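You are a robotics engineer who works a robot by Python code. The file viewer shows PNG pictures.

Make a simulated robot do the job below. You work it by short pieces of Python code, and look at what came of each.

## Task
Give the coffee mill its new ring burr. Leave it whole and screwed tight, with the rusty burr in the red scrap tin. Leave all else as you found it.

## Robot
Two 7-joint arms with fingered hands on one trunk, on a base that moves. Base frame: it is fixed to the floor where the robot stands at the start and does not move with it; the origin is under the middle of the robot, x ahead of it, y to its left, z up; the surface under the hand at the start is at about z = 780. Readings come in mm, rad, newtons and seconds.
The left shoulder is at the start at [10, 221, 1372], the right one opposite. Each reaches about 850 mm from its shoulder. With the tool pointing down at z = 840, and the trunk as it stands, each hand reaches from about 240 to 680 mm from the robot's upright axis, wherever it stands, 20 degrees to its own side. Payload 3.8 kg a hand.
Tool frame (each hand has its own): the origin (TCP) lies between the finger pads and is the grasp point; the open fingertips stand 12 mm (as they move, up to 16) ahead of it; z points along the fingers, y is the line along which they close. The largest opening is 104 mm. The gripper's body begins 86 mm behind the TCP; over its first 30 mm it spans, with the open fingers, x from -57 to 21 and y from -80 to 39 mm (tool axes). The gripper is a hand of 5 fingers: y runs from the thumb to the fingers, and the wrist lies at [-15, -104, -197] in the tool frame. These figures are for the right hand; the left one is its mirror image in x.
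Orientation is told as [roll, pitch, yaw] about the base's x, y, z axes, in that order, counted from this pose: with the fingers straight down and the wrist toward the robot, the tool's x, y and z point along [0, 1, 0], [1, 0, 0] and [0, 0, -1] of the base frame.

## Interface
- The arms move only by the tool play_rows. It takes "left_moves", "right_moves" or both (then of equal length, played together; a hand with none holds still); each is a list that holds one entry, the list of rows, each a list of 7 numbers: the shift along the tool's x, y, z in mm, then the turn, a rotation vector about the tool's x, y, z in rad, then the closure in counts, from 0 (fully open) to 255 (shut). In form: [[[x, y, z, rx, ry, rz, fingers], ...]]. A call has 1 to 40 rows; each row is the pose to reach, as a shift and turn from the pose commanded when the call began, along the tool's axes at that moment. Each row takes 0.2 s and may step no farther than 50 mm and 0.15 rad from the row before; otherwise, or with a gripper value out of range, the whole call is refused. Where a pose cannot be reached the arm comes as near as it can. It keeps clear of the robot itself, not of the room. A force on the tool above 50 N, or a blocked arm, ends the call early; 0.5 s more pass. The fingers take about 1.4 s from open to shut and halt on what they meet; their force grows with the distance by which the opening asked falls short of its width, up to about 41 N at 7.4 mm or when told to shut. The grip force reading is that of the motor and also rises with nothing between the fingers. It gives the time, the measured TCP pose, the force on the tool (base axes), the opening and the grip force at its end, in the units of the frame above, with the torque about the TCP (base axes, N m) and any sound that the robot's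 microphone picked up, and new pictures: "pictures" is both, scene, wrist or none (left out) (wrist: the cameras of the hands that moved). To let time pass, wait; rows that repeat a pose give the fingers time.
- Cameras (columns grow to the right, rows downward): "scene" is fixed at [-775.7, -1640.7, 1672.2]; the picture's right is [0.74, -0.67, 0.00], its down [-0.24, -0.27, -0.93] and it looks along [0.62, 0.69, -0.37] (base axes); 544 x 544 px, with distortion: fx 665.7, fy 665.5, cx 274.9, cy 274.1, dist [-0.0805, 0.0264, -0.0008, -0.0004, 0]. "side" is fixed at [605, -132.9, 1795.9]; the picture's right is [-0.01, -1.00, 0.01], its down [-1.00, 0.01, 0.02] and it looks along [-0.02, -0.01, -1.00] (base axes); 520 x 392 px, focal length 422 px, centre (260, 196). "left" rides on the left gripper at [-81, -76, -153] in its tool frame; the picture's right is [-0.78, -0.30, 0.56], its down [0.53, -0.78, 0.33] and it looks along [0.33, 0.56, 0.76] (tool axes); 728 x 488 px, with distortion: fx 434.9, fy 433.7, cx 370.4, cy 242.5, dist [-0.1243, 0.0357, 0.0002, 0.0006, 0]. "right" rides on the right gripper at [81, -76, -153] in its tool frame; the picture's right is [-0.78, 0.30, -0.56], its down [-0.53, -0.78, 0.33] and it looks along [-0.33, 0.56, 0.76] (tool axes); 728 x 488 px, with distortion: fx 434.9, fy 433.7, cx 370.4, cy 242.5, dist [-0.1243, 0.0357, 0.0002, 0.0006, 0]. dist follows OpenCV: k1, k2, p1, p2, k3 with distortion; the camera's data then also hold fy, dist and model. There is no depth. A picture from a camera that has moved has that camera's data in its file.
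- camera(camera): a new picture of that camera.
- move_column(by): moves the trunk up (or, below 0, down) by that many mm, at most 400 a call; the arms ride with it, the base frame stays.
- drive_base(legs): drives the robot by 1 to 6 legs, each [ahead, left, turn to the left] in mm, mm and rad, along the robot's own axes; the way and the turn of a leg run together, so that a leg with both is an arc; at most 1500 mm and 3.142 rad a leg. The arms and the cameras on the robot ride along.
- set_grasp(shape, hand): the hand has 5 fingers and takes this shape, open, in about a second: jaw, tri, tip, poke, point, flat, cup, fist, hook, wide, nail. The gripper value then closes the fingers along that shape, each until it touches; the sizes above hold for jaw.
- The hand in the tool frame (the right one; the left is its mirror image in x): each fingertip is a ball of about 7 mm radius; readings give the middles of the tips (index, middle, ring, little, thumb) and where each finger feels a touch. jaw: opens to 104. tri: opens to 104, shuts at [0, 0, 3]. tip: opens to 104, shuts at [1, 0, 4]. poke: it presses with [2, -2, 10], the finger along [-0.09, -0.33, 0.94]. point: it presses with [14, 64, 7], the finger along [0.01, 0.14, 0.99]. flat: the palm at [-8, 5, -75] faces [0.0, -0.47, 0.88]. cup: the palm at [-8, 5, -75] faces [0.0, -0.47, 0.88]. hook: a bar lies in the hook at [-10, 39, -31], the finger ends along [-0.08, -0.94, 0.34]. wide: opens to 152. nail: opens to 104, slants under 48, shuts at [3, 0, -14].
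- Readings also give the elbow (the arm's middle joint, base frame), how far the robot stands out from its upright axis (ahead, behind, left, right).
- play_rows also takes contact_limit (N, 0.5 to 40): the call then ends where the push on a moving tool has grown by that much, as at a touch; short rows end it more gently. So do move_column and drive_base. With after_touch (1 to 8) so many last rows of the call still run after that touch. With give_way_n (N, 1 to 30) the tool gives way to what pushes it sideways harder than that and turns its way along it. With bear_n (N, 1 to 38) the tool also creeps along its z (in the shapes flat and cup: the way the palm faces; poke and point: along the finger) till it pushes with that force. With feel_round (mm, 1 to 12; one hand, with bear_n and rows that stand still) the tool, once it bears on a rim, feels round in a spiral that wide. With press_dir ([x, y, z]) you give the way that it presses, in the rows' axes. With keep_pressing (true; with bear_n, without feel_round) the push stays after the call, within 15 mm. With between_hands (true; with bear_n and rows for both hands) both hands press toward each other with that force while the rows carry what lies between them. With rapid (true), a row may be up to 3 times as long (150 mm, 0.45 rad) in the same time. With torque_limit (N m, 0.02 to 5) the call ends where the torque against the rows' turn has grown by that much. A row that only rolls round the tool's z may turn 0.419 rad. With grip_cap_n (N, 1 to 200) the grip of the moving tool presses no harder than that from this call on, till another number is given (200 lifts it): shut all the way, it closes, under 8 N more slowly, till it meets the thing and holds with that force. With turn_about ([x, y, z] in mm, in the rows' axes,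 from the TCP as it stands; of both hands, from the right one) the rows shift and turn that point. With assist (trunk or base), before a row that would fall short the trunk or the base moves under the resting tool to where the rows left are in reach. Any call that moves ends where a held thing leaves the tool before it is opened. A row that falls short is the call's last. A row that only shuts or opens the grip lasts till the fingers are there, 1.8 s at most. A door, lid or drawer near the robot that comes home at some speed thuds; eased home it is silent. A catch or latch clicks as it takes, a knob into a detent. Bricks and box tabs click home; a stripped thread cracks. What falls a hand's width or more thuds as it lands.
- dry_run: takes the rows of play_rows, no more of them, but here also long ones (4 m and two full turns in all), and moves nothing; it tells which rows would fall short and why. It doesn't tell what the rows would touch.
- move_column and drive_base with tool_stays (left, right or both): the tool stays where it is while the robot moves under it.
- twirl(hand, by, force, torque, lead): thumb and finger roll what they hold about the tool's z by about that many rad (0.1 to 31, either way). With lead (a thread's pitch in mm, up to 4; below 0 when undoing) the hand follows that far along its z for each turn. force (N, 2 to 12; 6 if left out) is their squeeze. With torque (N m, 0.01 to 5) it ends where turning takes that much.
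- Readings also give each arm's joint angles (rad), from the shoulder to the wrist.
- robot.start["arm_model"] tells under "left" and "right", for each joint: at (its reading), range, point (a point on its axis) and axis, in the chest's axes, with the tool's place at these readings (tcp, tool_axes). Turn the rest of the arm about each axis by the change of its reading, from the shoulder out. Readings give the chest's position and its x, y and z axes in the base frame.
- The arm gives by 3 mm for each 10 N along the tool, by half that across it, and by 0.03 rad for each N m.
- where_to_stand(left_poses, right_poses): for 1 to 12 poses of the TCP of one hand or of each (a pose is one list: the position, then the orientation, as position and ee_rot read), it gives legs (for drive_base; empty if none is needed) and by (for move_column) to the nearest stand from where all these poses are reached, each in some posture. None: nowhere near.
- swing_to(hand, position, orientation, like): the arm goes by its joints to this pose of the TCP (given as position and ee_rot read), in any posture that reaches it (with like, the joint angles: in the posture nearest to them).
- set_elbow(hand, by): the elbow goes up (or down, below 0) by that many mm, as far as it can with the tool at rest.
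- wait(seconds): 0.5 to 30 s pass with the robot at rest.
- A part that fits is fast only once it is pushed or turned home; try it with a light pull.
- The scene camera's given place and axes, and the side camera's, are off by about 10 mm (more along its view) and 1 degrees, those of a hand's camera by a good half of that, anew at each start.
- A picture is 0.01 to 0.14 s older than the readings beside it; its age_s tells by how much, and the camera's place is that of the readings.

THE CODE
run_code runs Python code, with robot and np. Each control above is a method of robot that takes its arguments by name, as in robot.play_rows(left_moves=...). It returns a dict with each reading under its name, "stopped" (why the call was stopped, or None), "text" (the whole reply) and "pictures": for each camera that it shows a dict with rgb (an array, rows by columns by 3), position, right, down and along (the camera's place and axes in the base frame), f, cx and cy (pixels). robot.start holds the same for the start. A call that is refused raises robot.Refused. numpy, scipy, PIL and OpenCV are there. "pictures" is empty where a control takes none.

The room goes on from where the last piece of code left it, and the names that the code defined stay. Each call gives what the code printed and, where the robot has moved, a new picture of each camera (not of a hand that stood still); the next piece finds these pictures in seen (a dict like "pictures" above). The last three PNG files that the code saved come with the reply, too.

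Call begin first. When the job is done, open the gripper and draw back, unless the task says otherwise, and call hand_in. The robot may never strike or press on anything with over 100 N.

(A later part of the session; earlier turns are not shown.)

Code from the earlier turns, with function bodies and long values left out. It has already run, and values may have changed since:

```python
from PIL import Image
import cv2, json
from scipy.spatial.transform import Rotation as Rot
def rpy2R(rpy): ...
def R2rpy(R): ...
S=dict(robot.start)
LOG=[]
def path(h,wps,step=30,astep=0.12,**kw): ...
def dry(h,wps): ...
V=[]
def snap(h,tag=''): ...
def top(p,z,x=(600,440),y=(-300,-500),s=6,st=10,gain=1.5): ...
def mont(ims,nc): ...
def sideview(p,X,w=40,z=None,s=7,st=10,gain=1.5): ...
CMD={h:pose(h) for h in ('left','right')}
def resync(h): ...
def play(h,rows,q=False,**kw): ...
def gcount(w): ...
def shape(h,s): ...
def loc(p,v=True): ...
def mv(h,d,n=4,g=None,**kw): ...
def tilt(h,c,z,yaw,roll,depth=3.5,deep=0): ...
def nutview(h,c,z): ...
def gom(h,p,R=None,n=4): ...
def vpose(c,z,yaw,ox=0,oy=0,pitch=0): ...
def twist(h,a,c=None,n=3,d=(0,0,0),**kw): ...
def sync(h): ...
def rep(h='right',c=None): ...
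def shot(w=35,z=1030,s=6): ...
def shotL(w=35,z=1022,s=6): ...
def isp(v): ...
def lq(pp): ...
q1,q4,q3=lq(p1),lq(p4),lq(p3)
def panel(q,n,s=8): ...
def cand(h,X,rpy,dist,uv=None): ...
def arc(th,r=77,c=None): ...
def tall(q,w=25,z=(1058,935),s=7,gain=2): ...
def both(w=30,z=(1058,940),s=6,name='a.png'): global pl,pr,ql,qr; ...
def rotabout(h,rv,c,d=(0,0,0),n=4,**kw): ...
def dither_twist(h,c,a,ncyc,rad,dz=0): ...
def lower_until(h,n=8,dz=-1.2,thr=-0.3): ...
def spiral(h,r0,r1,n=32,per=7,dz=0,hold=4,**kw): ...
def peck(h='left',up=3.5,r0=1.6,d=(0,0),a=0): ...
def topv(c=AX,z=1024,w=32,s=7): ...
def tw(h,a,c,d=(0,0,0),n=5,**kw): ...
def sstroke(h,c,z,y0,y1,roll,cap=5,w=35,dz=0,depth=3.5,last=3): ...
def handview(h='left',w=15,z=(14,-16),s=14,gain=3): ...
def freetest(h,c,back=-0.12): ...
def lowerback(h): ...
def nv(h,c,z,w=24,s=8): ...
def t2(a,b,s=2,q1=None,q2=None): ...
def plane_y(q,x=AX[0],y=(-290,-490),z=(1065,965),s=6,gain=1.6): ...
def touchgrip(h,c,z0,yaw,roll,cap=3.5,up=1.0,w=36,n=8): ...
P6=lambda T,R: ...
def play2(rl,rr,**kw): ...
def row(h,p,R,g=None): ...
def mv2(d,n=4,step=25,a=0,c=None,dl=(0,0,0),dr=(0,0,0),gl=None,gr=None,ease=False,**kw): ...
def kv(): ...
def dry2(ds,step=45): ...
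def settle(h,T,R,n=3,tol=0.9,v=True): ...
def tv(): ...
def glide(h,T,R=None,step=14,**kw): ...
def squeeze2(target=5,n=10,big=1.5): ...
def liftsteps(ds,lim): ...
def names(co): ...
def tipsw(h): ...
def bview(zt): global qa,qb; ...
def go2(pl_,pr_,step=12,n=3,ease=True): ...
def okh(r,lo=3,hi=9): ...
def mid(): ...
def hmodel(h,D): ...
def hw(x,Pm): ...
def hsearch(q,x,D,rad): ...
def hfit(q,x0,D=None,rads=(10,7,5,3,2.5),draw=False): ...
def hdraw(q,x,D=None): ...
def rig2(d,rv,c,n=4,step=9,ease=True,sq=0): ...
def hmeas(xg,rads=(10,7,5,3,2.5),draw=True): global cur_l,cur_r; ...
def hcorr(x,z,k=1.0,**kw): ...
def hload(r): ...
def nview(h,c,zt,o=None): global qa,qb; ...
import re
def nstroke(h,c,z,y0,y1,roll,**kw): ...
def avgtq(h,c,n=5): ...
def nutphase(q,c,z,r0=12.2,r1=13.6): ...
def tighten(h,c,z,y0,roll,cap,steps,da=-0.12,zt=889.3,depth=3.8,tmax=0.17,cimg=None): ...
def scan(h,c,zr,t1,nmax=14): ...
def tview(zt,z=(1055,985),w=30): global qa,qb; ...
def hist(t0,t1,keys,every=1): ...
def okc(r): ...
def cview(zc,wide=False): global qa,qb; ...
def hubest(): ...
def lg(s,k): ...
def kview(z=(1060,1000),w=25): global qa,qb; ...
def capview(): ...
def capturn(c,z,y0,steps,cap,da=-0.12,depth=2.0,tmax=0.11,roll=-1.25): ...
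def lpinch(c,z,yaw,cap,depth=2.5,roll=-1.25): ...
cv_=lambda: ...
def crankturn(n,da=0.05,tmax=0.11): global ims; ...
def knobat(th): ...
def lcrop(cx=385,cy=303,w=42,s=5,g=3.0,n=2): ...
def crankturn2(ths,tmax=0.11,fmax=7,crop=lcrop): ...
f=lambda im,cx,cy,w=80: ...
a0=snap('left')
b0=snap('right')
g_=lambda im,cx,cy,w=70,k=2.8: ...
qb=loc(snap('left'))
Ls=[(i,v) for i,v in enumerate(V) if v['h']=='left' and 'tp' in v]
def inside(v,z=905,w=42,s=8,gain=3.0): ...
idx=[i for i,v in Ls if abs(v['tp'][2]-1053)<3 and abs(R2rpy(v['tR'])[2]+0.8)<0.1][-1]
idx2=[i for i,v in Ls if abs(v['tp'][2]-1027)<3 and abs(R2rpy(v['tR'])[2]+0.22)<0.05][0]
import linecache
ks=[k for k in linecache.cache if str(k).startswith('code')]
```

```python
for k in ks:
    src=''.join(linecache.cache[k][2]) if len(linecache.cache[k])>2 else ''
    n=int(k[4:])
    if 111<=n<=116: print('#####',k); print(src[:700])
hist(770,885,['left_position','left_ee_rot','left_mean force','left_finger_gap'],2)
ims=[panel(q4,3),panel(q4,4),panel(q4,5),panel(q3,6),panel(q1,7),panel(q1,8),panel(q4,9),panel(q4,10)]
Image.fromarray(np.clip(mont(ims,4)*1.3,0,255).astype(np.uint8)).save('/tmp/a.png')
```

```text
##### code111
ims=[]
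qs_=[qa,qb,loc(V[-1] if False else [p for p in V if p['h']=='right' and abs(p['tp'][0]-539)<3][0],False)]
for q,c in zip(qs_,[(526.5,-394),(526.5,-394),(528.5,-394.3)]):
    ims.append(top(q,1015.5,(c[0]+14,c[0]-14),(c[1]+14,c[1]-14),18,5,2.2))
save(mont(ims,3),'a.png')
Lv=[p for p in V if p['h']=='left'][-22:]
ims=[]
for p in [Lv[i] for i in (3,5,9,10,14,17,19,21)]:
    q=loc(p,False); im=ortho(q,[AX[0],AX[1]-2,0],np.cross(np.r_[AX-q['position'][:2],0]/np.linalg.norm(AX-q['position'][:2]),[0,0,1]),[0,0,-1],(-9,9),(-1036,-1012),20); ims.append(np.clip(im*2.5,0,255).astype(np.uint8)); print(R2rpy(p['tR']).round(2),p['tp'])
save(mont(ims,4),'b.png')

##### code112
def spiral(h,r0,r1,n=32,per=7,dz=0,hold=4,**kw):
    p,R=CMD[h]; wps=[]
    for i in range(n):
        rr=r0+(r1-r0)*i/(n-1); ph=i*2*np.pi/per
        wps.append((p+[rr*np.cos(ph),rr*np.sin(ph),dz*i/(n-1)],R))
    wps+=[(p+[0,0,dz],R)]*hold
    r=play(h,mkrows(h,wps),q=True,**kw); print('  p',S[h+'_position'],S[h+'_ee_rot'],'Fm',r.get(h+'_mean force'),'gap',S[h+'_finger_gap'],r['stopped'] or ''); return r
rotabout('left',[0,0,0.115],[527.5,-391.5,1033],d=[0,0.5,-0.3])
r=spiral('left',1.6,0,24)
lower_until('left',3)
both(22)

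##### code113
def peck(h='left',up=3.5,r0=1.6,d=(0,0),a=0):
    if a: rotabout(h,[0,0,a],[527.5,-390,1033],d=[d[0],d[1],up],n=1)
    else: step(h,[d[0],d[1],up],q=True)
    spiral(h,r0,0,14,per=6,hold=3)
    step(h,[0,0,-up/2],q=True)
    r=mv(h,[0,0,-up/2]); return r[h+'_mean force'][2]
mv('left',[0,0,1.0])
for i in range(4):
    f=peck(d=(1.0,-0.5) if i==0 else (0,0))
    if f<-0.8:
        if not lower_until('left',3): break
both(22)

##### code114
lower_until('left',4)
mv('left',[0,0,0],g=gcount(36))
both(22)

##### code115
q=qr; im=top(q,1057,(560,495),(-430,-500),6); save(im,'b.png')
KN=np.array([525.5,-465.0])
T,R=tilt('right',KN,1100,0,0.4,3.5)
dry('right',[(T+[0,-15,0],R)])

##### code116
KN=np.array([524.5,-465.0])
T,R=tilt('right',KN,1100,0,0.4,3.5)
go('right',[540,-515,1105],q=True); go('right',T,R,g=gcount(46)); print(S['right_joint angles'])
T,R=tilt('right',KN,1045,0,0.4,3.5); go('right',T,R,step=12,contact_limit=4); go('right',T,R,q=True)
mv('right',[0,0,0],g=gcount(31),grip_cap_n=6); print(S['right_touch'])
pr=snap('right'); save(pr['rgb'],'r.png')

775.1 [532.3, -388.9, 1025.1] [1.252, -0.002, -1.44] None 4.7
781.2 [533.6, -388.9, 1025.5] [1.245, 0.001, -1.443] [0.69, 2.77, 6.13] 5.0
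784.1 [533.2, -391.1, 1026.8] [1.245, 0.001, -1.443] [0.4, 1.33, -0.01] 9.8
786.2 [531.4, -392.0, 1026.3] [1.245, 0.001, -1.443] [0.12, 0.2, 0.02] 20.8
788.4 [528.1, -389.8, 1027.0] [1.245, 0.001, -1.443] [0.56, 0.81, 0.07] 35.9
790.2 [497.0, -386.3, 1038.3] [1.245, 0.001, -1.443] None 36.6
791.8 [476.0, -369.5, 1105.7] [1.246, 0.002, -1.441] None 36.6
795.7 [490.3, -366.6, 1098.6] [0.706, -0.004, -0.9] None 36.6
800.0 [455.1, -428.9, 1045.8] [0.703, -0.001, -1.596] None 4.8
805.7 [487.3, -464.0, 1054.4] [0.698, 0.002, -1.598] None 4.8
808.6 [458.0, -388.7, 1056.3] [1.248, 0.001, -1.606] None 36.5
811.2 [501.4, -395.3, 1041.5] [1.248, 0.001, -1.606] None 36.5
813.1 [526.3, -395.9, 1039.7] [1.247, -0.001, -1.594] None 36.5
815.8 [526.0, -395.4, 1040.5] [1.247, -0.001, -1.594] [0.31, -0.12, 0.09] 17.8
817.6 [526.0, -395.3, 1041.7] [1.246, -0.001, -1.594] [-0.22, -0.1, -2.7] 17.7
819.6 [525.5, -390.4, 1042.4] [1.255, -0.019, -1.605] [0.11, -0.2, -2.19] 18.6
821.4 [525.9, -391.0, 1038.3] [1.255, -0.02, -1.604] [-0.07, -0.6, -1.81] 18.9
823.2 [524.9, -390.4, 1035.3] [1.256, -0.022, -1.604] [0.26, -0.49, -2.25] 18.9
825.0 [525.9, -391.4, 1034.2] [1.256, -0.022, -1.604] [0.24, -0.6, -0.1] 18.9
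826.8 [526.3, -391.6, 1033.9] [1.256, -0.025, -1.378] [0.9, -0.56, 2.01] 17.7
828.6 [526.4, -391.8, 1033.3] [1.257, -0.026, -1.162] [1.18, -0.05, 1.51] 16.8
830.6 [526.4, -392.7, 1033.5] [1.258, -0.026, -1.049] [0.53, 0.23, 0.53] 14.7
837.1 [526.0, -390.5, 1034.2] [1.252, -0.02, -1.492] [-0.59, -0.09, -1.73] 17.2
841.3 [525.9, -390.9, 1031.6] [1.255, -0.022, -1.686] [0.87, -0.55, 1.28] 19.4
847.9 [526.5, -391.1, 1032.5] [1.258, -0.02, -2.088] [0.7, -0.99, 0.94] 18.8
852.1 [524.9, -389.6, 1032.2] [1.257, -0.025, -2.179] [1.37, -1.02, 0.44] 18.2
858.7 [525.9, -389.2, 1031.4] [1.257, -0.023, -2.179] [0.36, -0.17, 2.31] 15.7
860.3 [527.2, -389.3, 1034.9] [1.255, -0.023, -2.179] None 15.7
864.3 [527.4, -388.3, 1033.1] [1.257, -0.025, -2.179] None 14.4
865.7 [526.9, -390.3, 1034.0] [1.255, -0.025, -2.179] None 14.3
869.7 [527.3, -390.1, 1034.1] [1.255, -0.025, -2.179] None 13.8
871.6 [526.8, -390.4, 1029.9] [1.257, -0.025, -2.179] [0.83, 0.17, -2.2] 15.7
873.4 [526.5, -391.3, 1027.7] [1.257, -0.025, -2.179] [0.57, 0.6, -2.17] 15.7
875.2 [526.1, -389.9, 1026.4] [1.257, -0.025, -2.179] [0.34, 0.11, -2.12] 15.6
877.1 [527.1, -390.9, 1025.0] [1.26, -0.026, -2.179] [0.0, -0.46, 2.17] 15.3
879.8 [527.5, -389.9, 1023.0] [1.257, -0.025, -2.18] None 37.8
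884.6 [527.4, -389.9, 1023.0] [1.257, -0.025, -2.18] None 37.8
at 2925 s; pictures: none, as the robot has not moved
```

View /tmp/a.png

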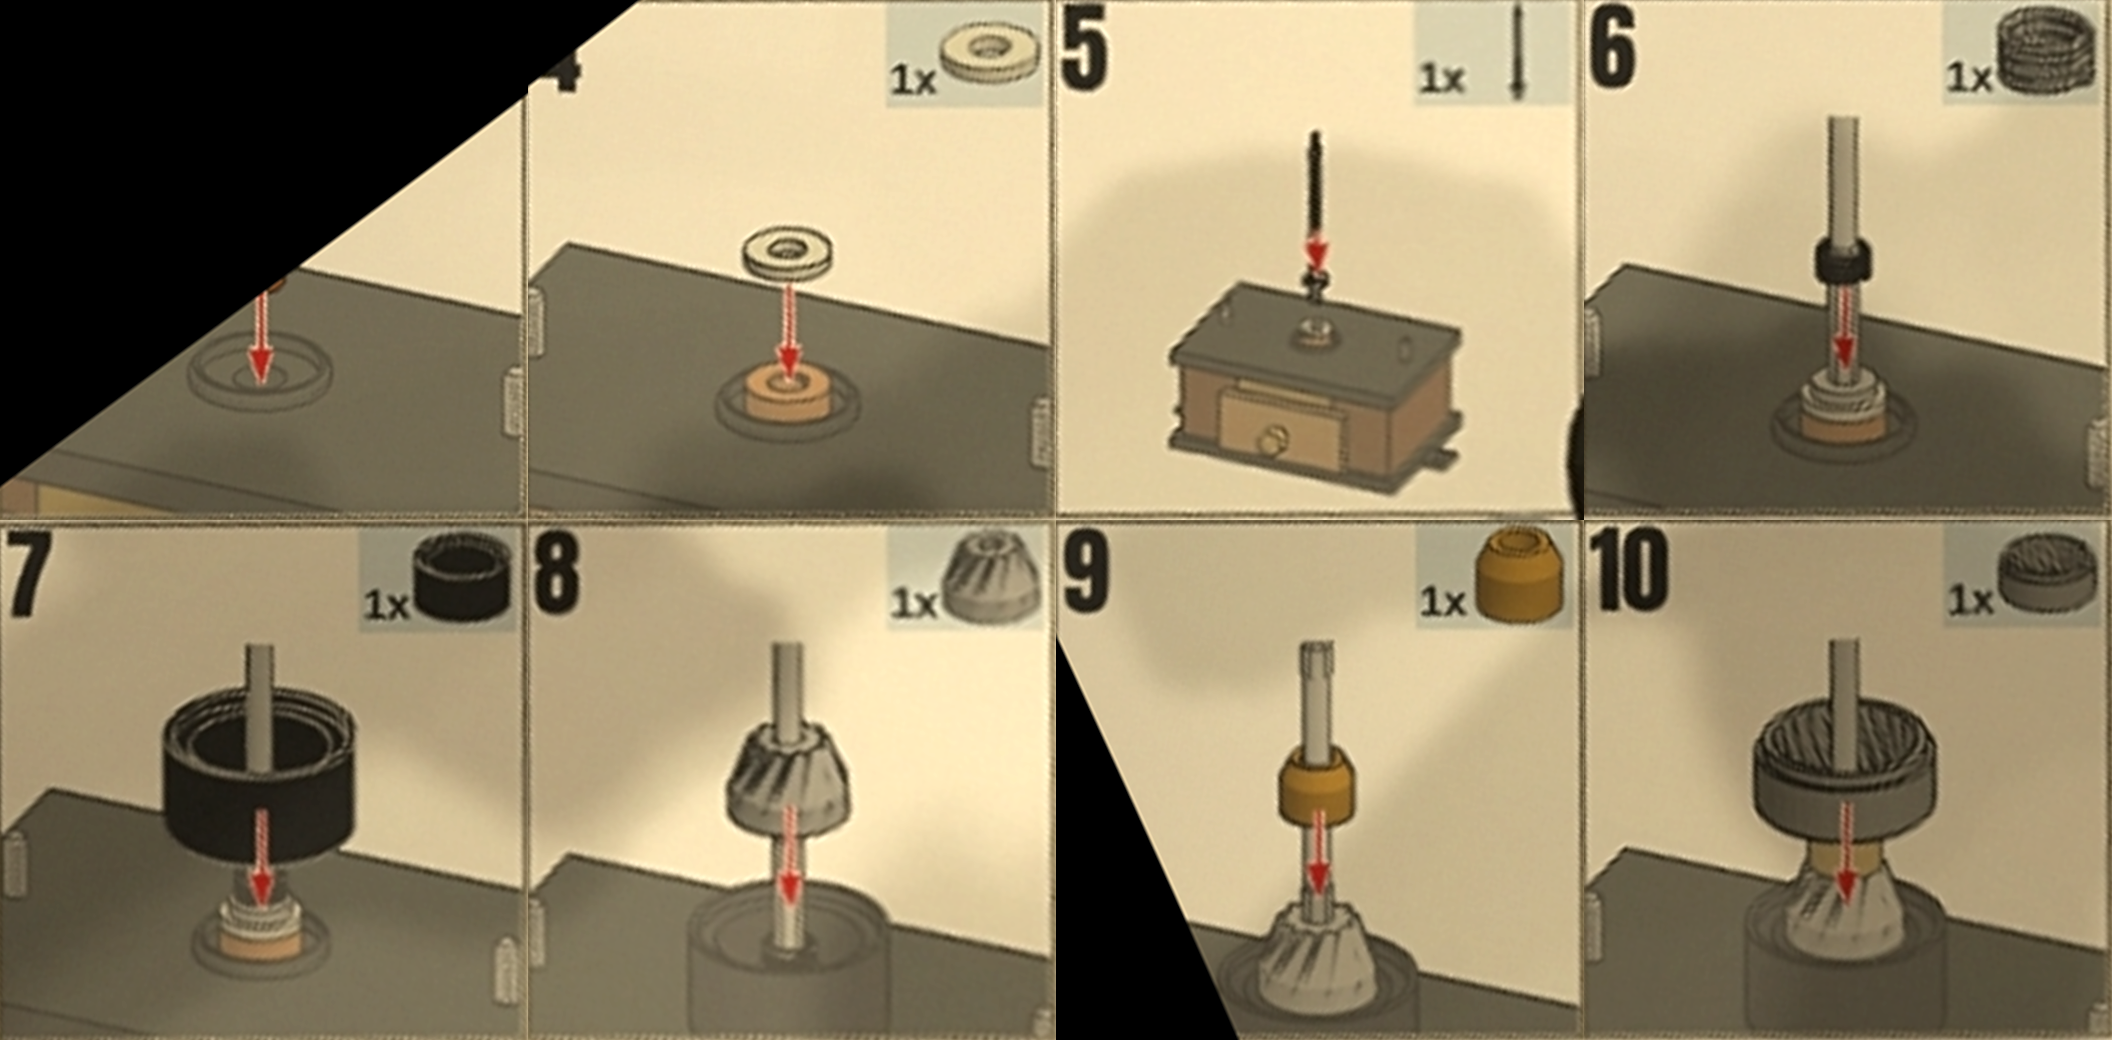

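```python
glide('left',[505,-355,1105],rpy2R([0,0,-0.8]))
shape('left','tip')
play('left',[[0,0,0,0,0,0,gcount(38)]]*5,q=True)
Tq,Rq=tilt('left',[487,-388],1046,-1.6,-1.25)
wl=[(np.array([495,-350,1105.]),rpy2R([0.6,0,-1.3])),(np.array([480,-375,1085.]),Rq),(Tq,Rq)]
dry('left',wl)
path('left',wl,astep=0.1); print(S['left_joint angles'],S['left_elbow'])
qa=loc(snap('right')); qb=loc(snap('left'))
Image.fromarray(sideview(qb,[527.5,-389.5,1000],45,z=(1062,950),s=9,st=5,gain=2.0)).save('/tmp/b.png')
```

```text
p [505.8, -356.0, 1105.0] Fm [-0.1, -0.65, 0.24] gap 37.0 
every row is in reach
left fingertips at the last pose, as now bent (base frame): [[486.0, -414.0, 1047.0], [442.0, -383.0, 1071.0], [439.0, -380.0, 1089.0], [437.0, -379.0, 1103.0], [487.0, -361.0, 1047.0]]
t=2935.3 left p=[483.7, -387.1, 1047.9] rot=[1.247, 0.004, -1.6] F=[-0.8, -0.2, -0.2] M=[-0.01, -0.03, -0.01] gap=37.3 gf=0.1 stop=None
[0.538, 0.49, -1.321, 1.934, -0.475, -0.663, -0.185] [207.0, 34.6, 1143.3]
right n 2476 E [-0.27  0.57  0.5 ] rot [-1.39  0.38 -2.25] tcp [ 515.77 -469.77 1043.6 ]
left n 1552 E [1.75 0.47 0.32] rot [-2.63 -1.63  0.68] tcp [ 481.95 -387.57 1047.58]
at 2935 s; pictures: scene, left, side, b.png
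```

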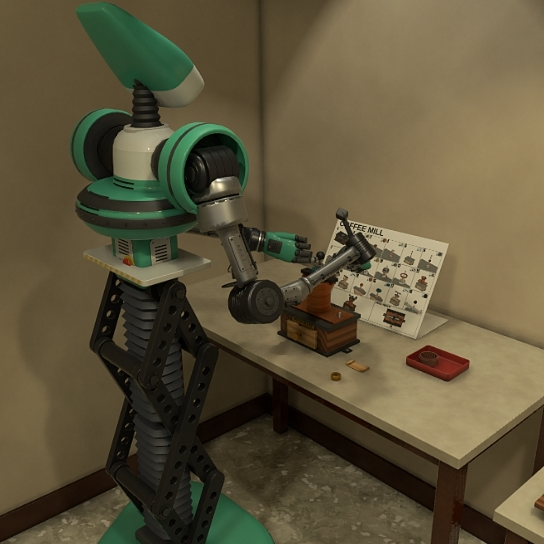

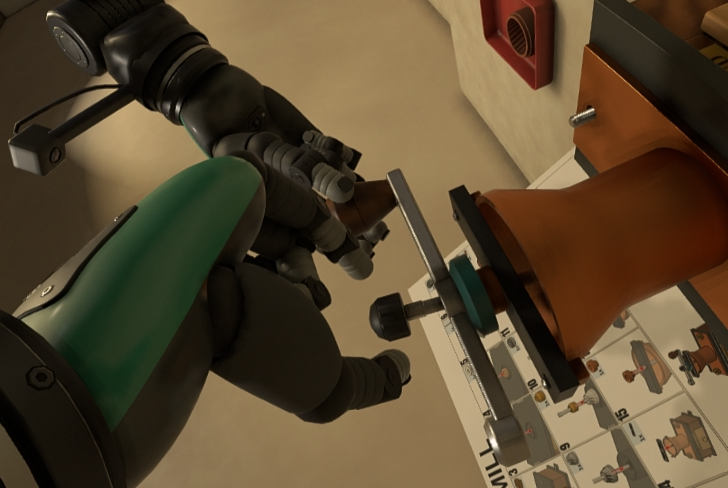

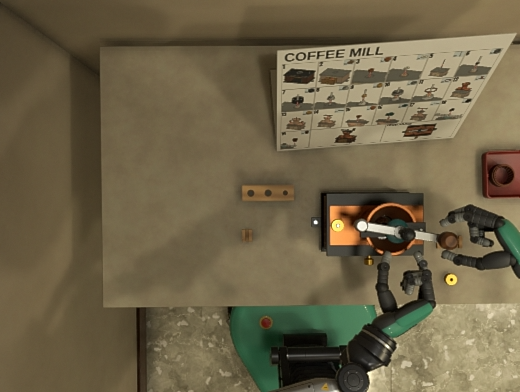

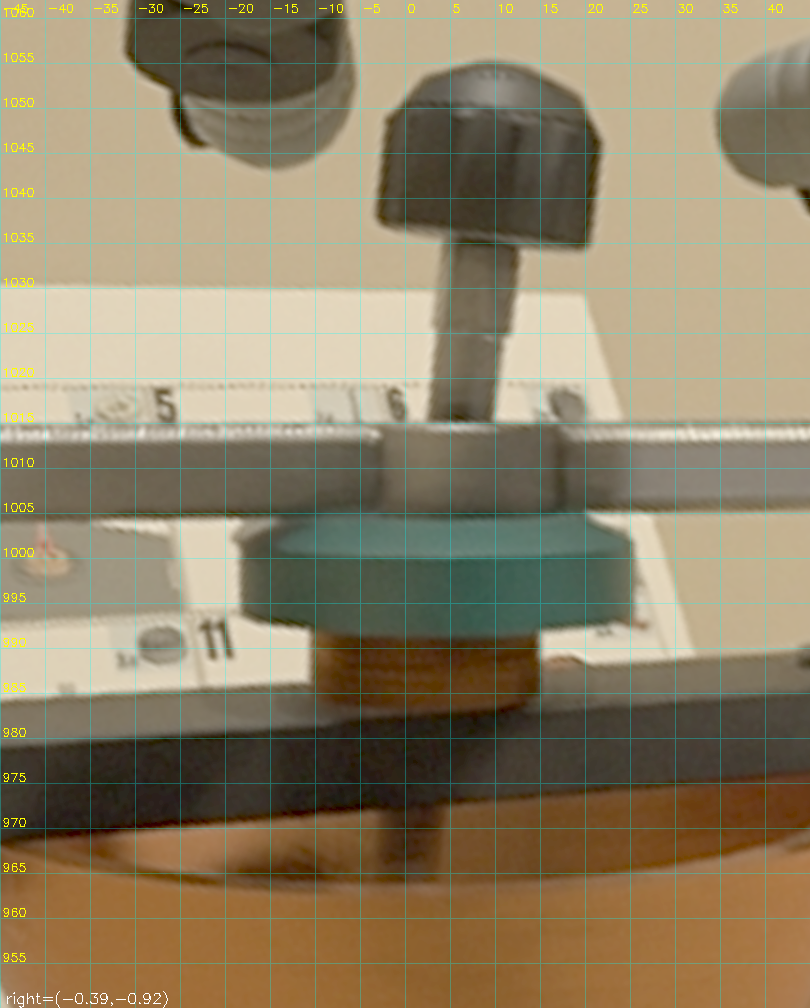

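```python
print(qa['position'],qb['position'])
Image.fromarray(sideview(qa,[527.5,-389.5,1000],45,z=(1075,950),s=8,st=5,gain=2.0)).save('/tmp/b.png')
def avgsnap(h,n=6):
    ps=[snap(h) for _ in range(n)]; p=dict(ps[-1]); p['rgb']=np.mean([q['rgb'].astype(float) for q in ps],0).round().astype(np.uint8); return p
qa2=loc(avgsnap('right'))
Image.fromarray(np.hstack([top(qa2,884,(567,487),(-349,-429),9,st=10,gain=4.0),top(loc(a0,v=False),884,(567,487),(-349,-429),9,st=10,gain=4.0)])).save('/tmp/a.png')
```

```text
[ 452.07 -538.32 1188.53] [ 310.24 -297.55 1020.3 ]
right n 2537 E [-0.25  0.62  0.58] rot [-1.26  0.17 -2.18] tcp [ 515.75 -469.82 1043.52]
at 2935 s; pictures: b.png, a.png
```

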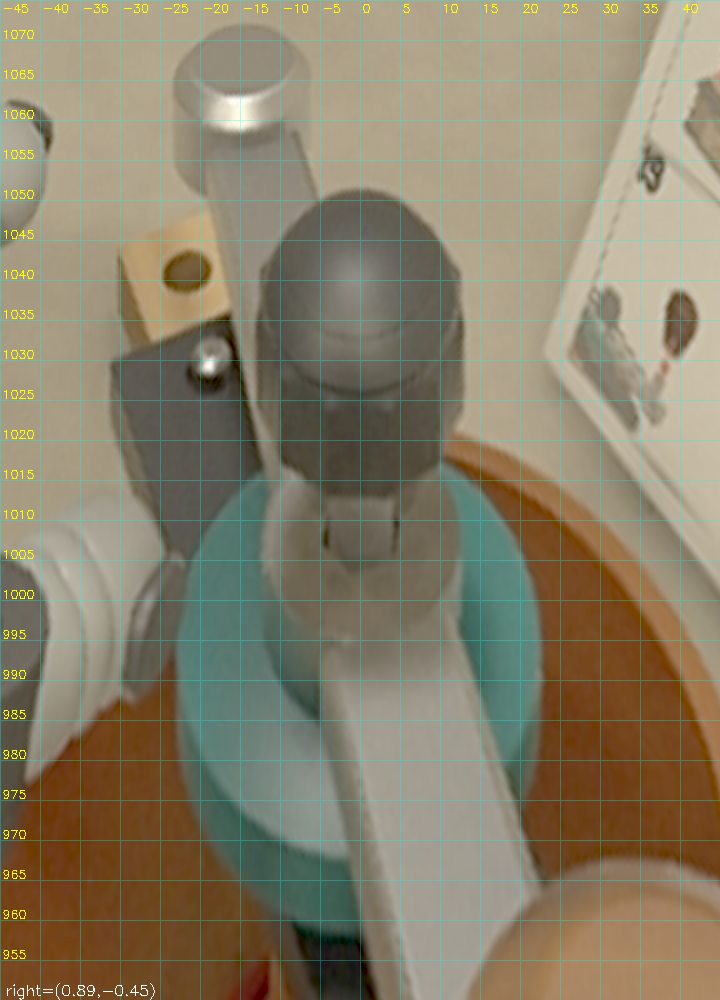

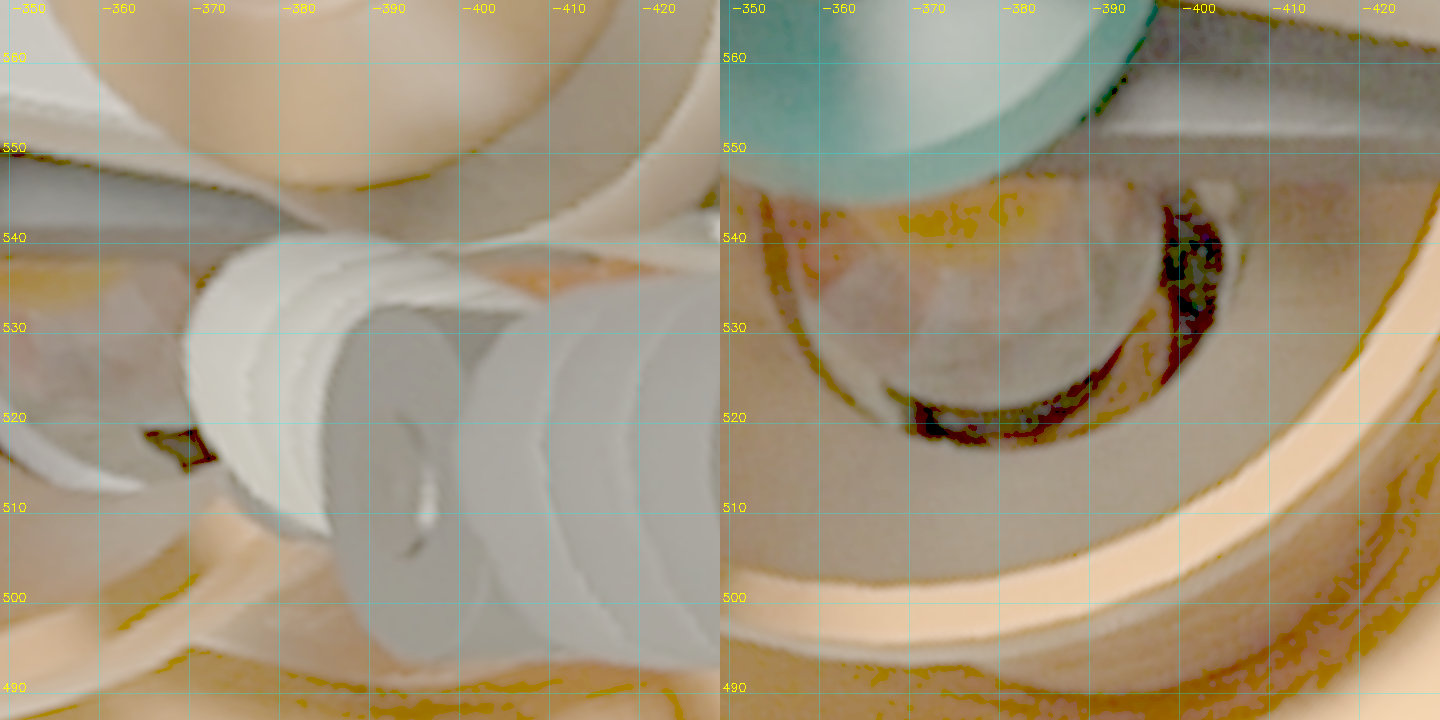

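```python
glide('right',CMD['right'][0]+[10,-1,0],step=3)
Qt=Rot.from_rotvec([0.098,-0.03,0]).as_matrix()
cC=np.array([524.0,-397.5,1042.5])
R0l=rpy2R([1.25,0,-1.65]); Rg=Qt@R0l; Tg=cC-3.0*Rg[:,2]
glide('left',Tg+[-22,0,4],Rg,step=6)
settle('left',Tg,Rg,tol=0.8)
print(tipsw('left')[[0,4]].round(1), S['left_joint angles'])
def tallv(z=(1062,960),w=30,s=8):
    global qa,qb
    qa=loc(snap('right'),v=False); qb=loc(snap('left'),v=False)
    Image.fromarray(np.hstack([sideview(q,[527.5,-389.5,1000],w,z=z,s=s,st=5,gain=2.0) for q in (qb,qa)])).save('/tmp/a.png')
tallv()
```

```text
p [526.0, -467.6, 1043.3] Fm [0.06, -0.03, 0.08] gap 40.5 
  p [498.2, -398.2, 1048.2] Fm [-0.16, -0.41, 0.15] gap 37.3 
t=2941.1 left p=[520.2, -396.7, 1041.8] rot=[1.274, 0.099, -1.645] F=[-0.4, 0.0, 0.1] M=[0.01, 0.02, -0.03] gap=37.5 gf=0.1 stop=None
[[ 522.2 -423.1 1037.8]
 [ 525.7 -369.6 1043.3]] [0.658, 0.438, -1.358, 1.803, -0.358, -0.614, -0.288]
at 2941 s; pictures: scene, right, left, side, a.png
```

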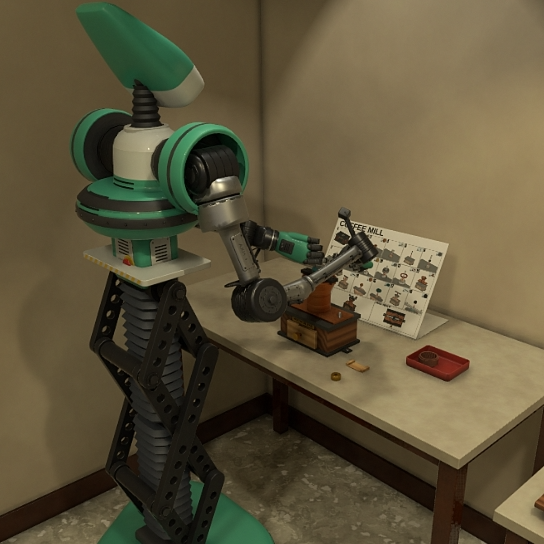

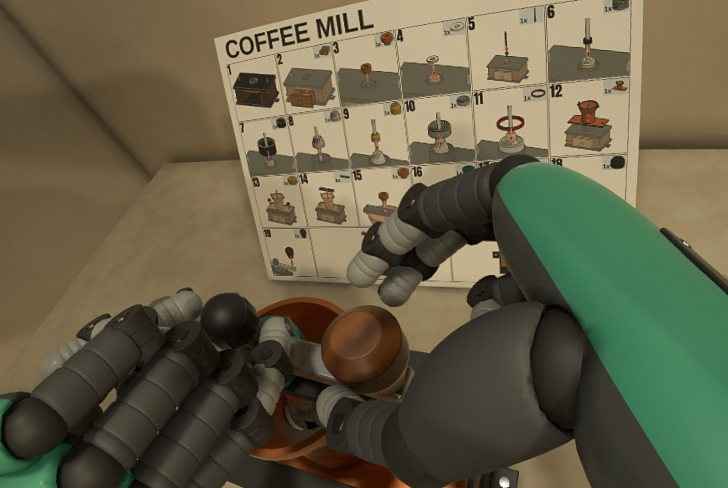

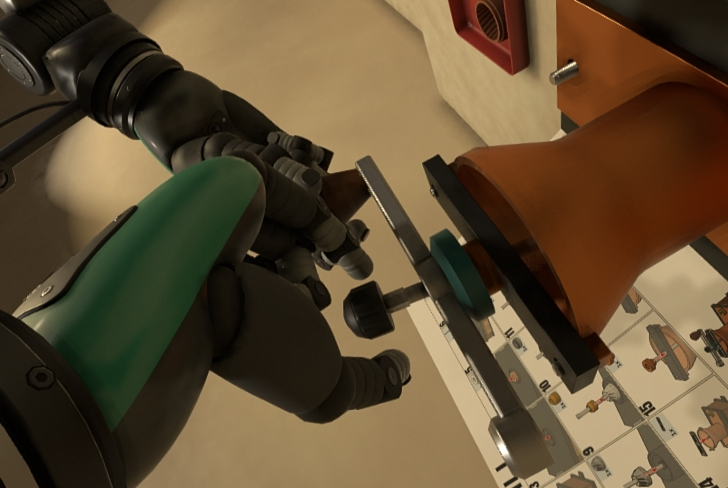

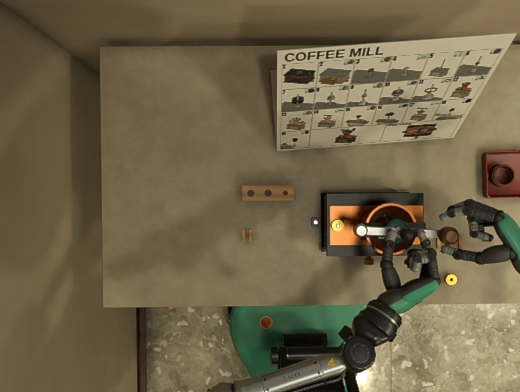

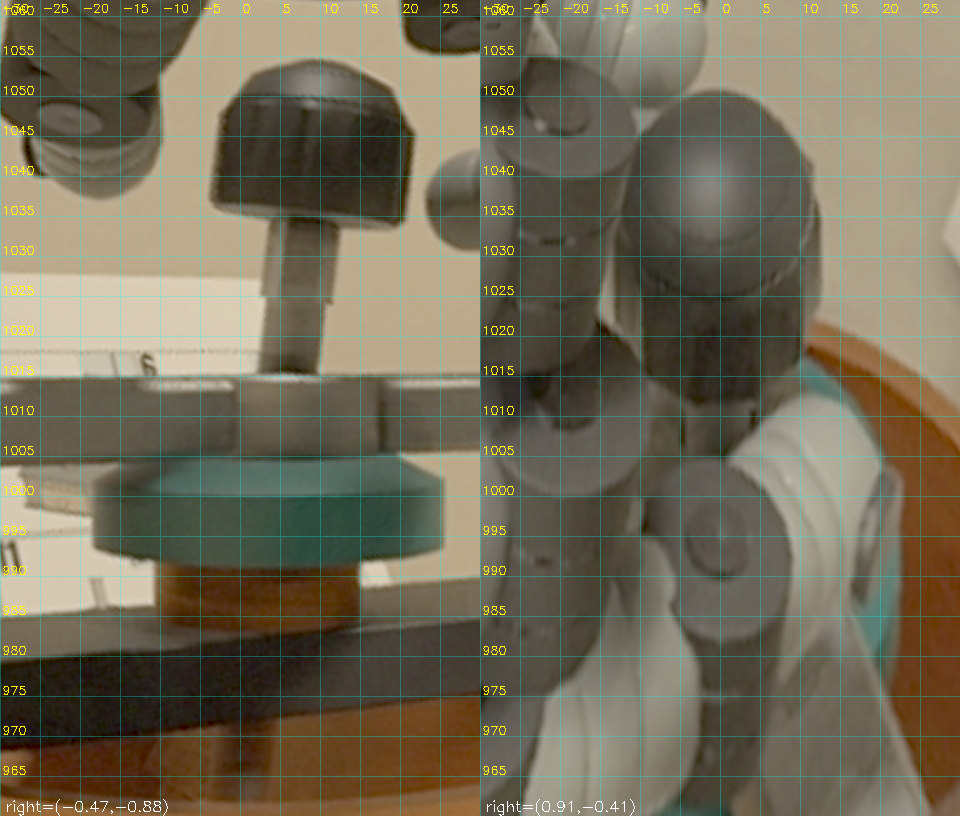

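```python
mv('left',[1.4,-0.8,0.6])
r=mv('left',[0,0,0],g=255,grip_cap_n=3.5,n=5); print(r.get('left_touch'),tipsw('left')[[0,4]].round(1).tolist())
for i in range(3):
    r=mv('left',[0,0,0.6],n=5)
    if r['left_mean force'][2]<-1.0: break
print(r.get('left_touch'))
tallv()
```

```text
d [ 1.4 -0.8  0.6] p [521.9, -397.8, 1043.9] Fm [-0.27, -0.05, 0.18] M [0.0, -0.02, 0.01] gap 37.5 0.1 
  d [0 0 0] p [521.7, -397.9, 1043.8] Fm [0.06, -0.13, 0.02] M [0.02, 0.03, 0.04] gap 15.4 3.0 
[[-1.1, 11.5, 3.0], None, None, None, [-1.1, -13.3, 2.0]] [[523.6, -411.7, 1040.2], [525.8, -381.1, 1044.5]]
  d [0.  0.  0.6] p [521.8, -397.9, 1044.4] Fm [-0.37, -0.12, 0.08] M [-0.01, -0.01, 0.0] gap 15.3 3.2 
  d [0.  0.  0.6] p [521.5, -397.0, 1045.6] Fm [-0.5, -0.03, -0.2] M [0.01, 0.02, -0.03] gap 15.2 3.5 
  d [0.  0.  0.6] p [521.6, -397.1, 1046.1] Fm [-0.41, 0.25, -0.52] M [-0.02, 0.02, 0.03] gap 15.2 3.7 
[[-1.3, 10.9, 2.6], None, None, None, [-0.2, -13.3, 2.0]]
at 2947 s; pictures: scene, left, side, a.png
```

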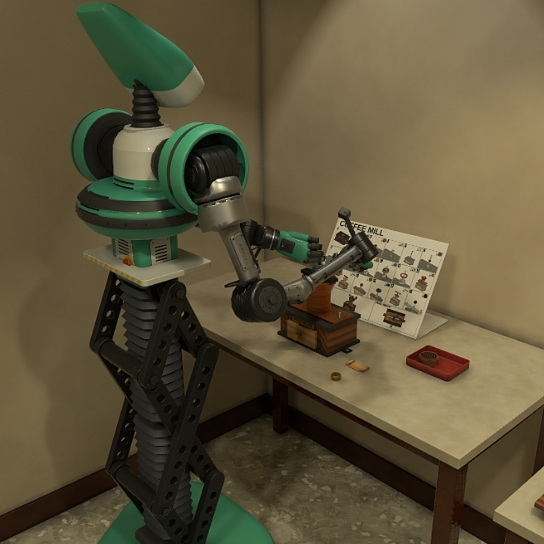

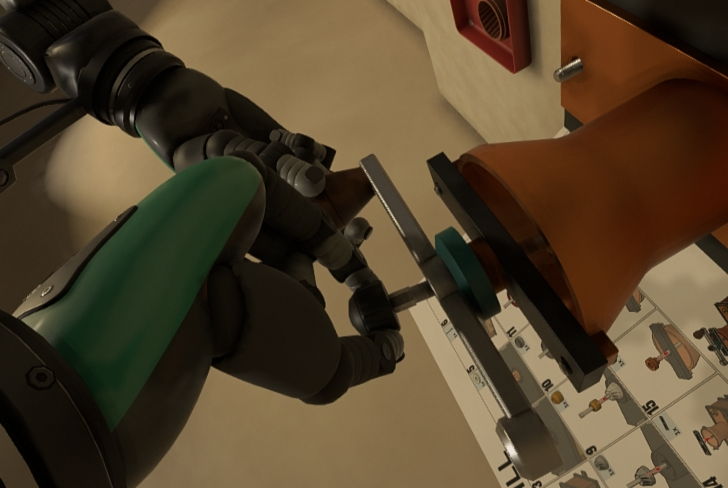

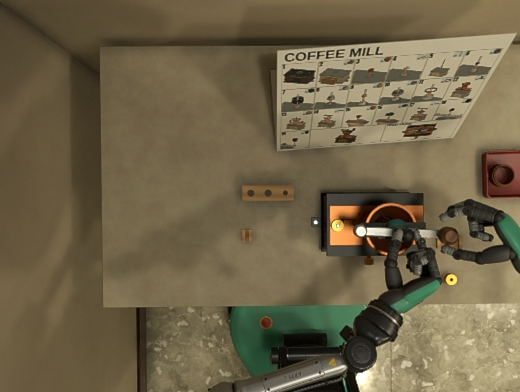

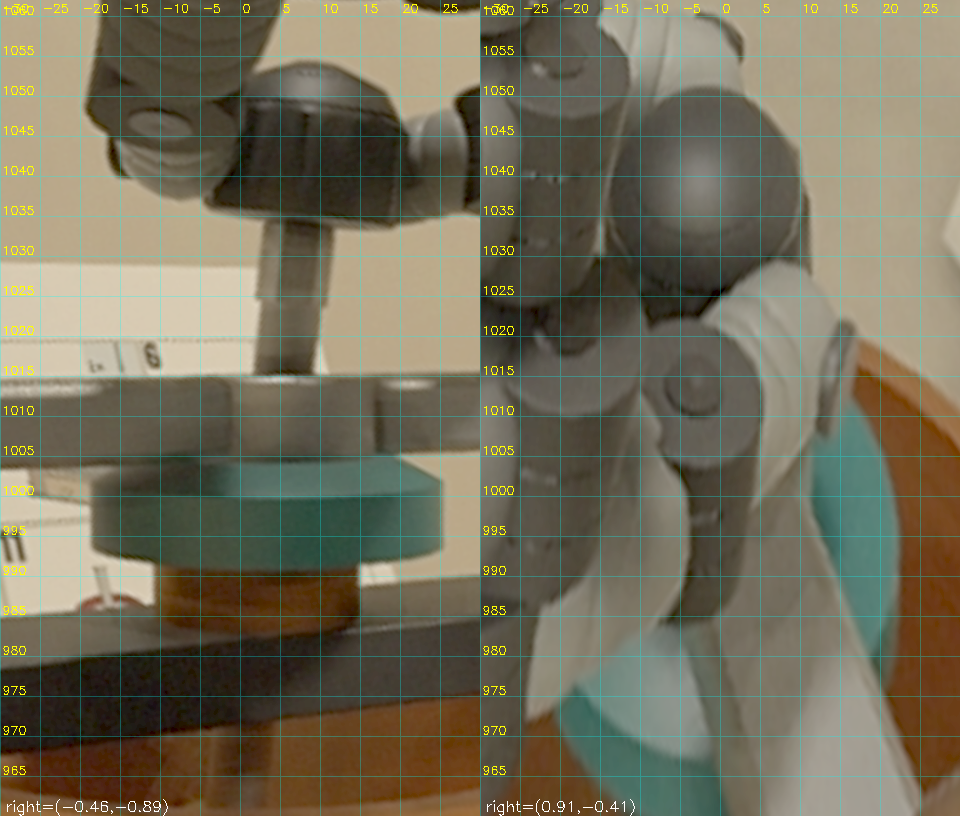

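```python
cc_=np.array([523.,-396.5,1043.])
for i in range(4):
    d=np.array([4.6,6.8,0])/4
    r=rotabout('left',np.array([-0.098,0.03,0])/4,cc_,d=d+[0,0,0.05],n=5); cc_+=d
    if np.linalg.norm(r['left_mean force'])>3.2: break
print(r.get('left_touch'))
tallv()
```

```text
p [524.2, -396.9, 1045.4] [1.268, 0.077, -1.644] Fm [-0.3, -0.38, 0.01] gap 12.5 
  p [524.5, -393.4, 1045.6] [1.265, 0.051, -1.647] Fm [-0.47, -0.66, 0.15] gap 12.4 
  p [526.4, -393.3, 1045.2] [1.257, 0.024, -1.646] Fm [-0.32, -0.7, -0.28] gap 12.4 
  p [527.1, -389.8, 1045.9] [1.251, 0.005, -1.644] Fm [-0.47, -1.08, 0.04] gap 12.4 
[[-1.0, 10.7, 3.5], None, None, None, [0.4, -12.3, 2.4]]
at 2952 s; pictures: scene, left, side, a.png
```

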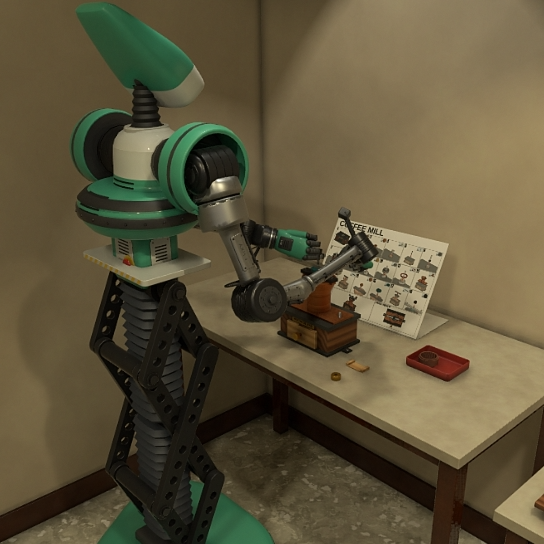

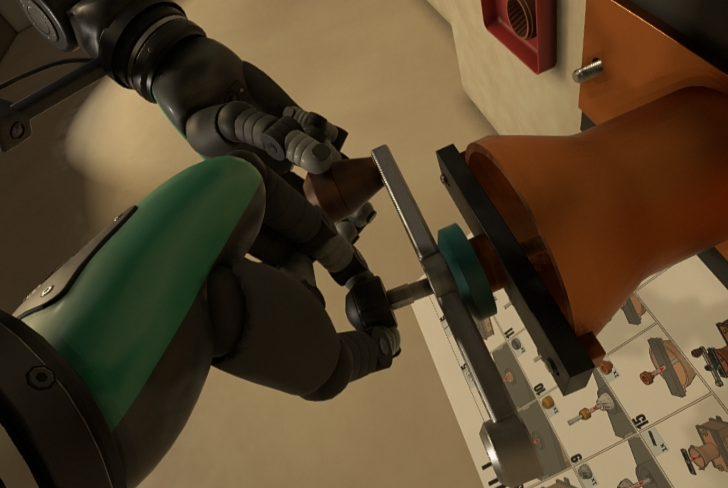

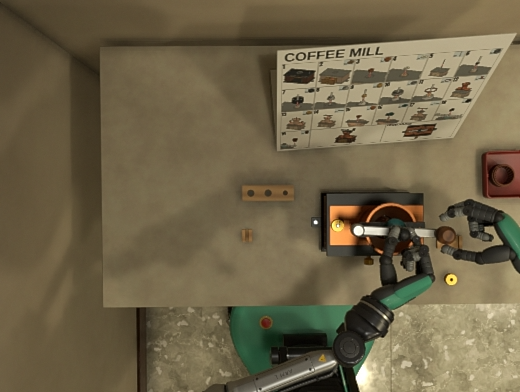

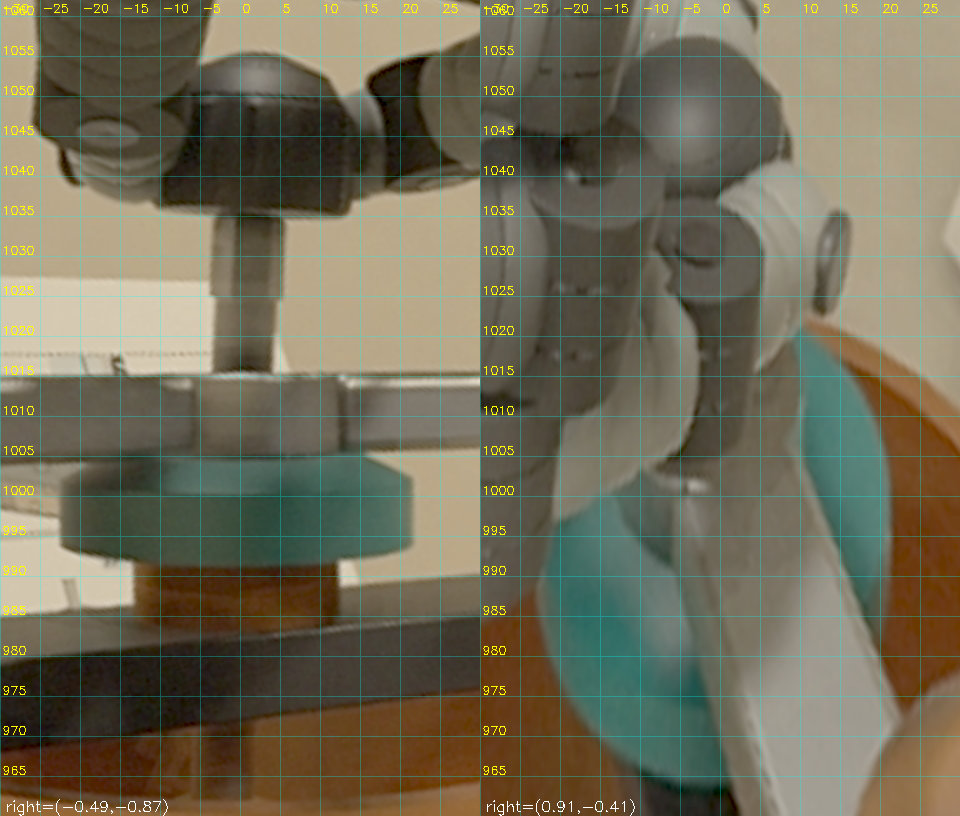

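```python
for i in range(5):
    r=mv('left',[0.4,0.1,0.7],n=5)
    if r['left_mean force'][2]<-1.7: break
print(r.get('left_touch'))
tallv()
```

```text
d [0.4 0.1 0.7] p [527.3, -390.0, 1046.3] Fm [-0.57, -0.65, -1.12] M [0.01, 0.0, -0.02] gap 12.4 3.5 
  d [0.4 0.1 0.7] p [527.9, -391.6, 1047.2] Fm [-0.12, -0.22, -1.73] M [-0.04, 0.04, 0.01] gap 12.4 3.6 
[[-1.0, 9.6, 2.8], None, None, None, [-1.1, -11.8, 2.3]]
at 2954 s; pictures: scene, side, a.png
```

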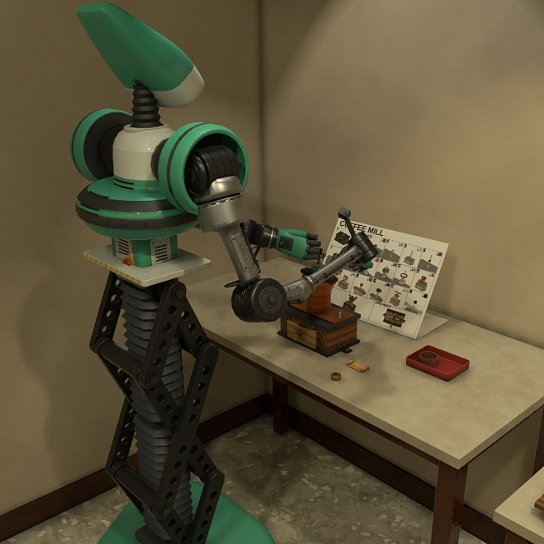

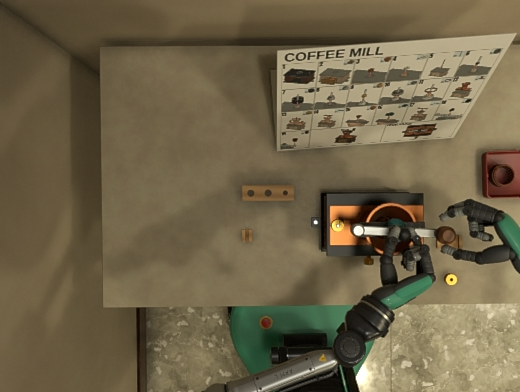

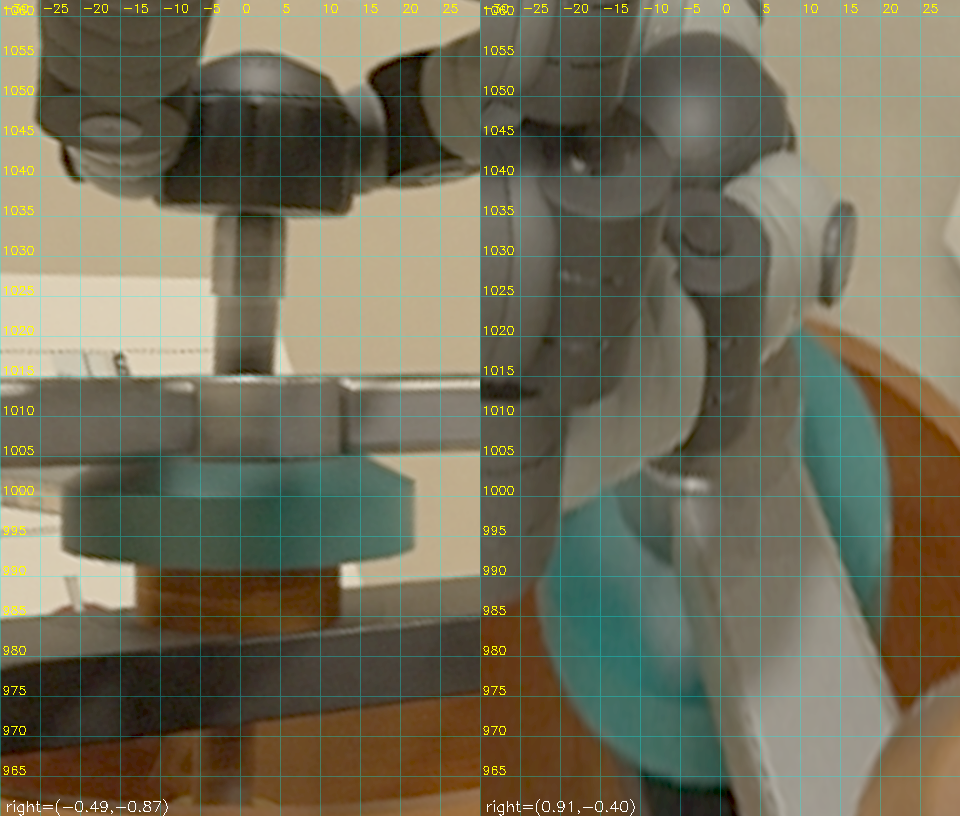

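```python
cc_=np.array([524.5,-389.5,1043.])
for i in range(2):
    d=np.array([3.2,1.6,0.3])/2
    r=rotabout('left',np.array([-0.025,0.0,0])/2,cc_,d=d,n=5); cc_+=d
    if np.linalg.norm(r['left_mean force'][:2])>2.5: break
print(r.get('left_touch'))
tallv()
```

```text
p [529.8, -388.3, 1047.1] [1.249, -0.006, -1.647] Fm [-0.32, -0.53, -0.75] gap 12.4 
  p [531.0, -388.5, 1046.4] [1.254, -0.019, -1.646] Fm [0.03, -0.59, 0.38] gap 12.6 
[[-0.7, 9.6, 2.2], None, None, None, [-1.8, -10.5, -2.3]]
at 2956 s; pictures: scene, left, side, a.png
```

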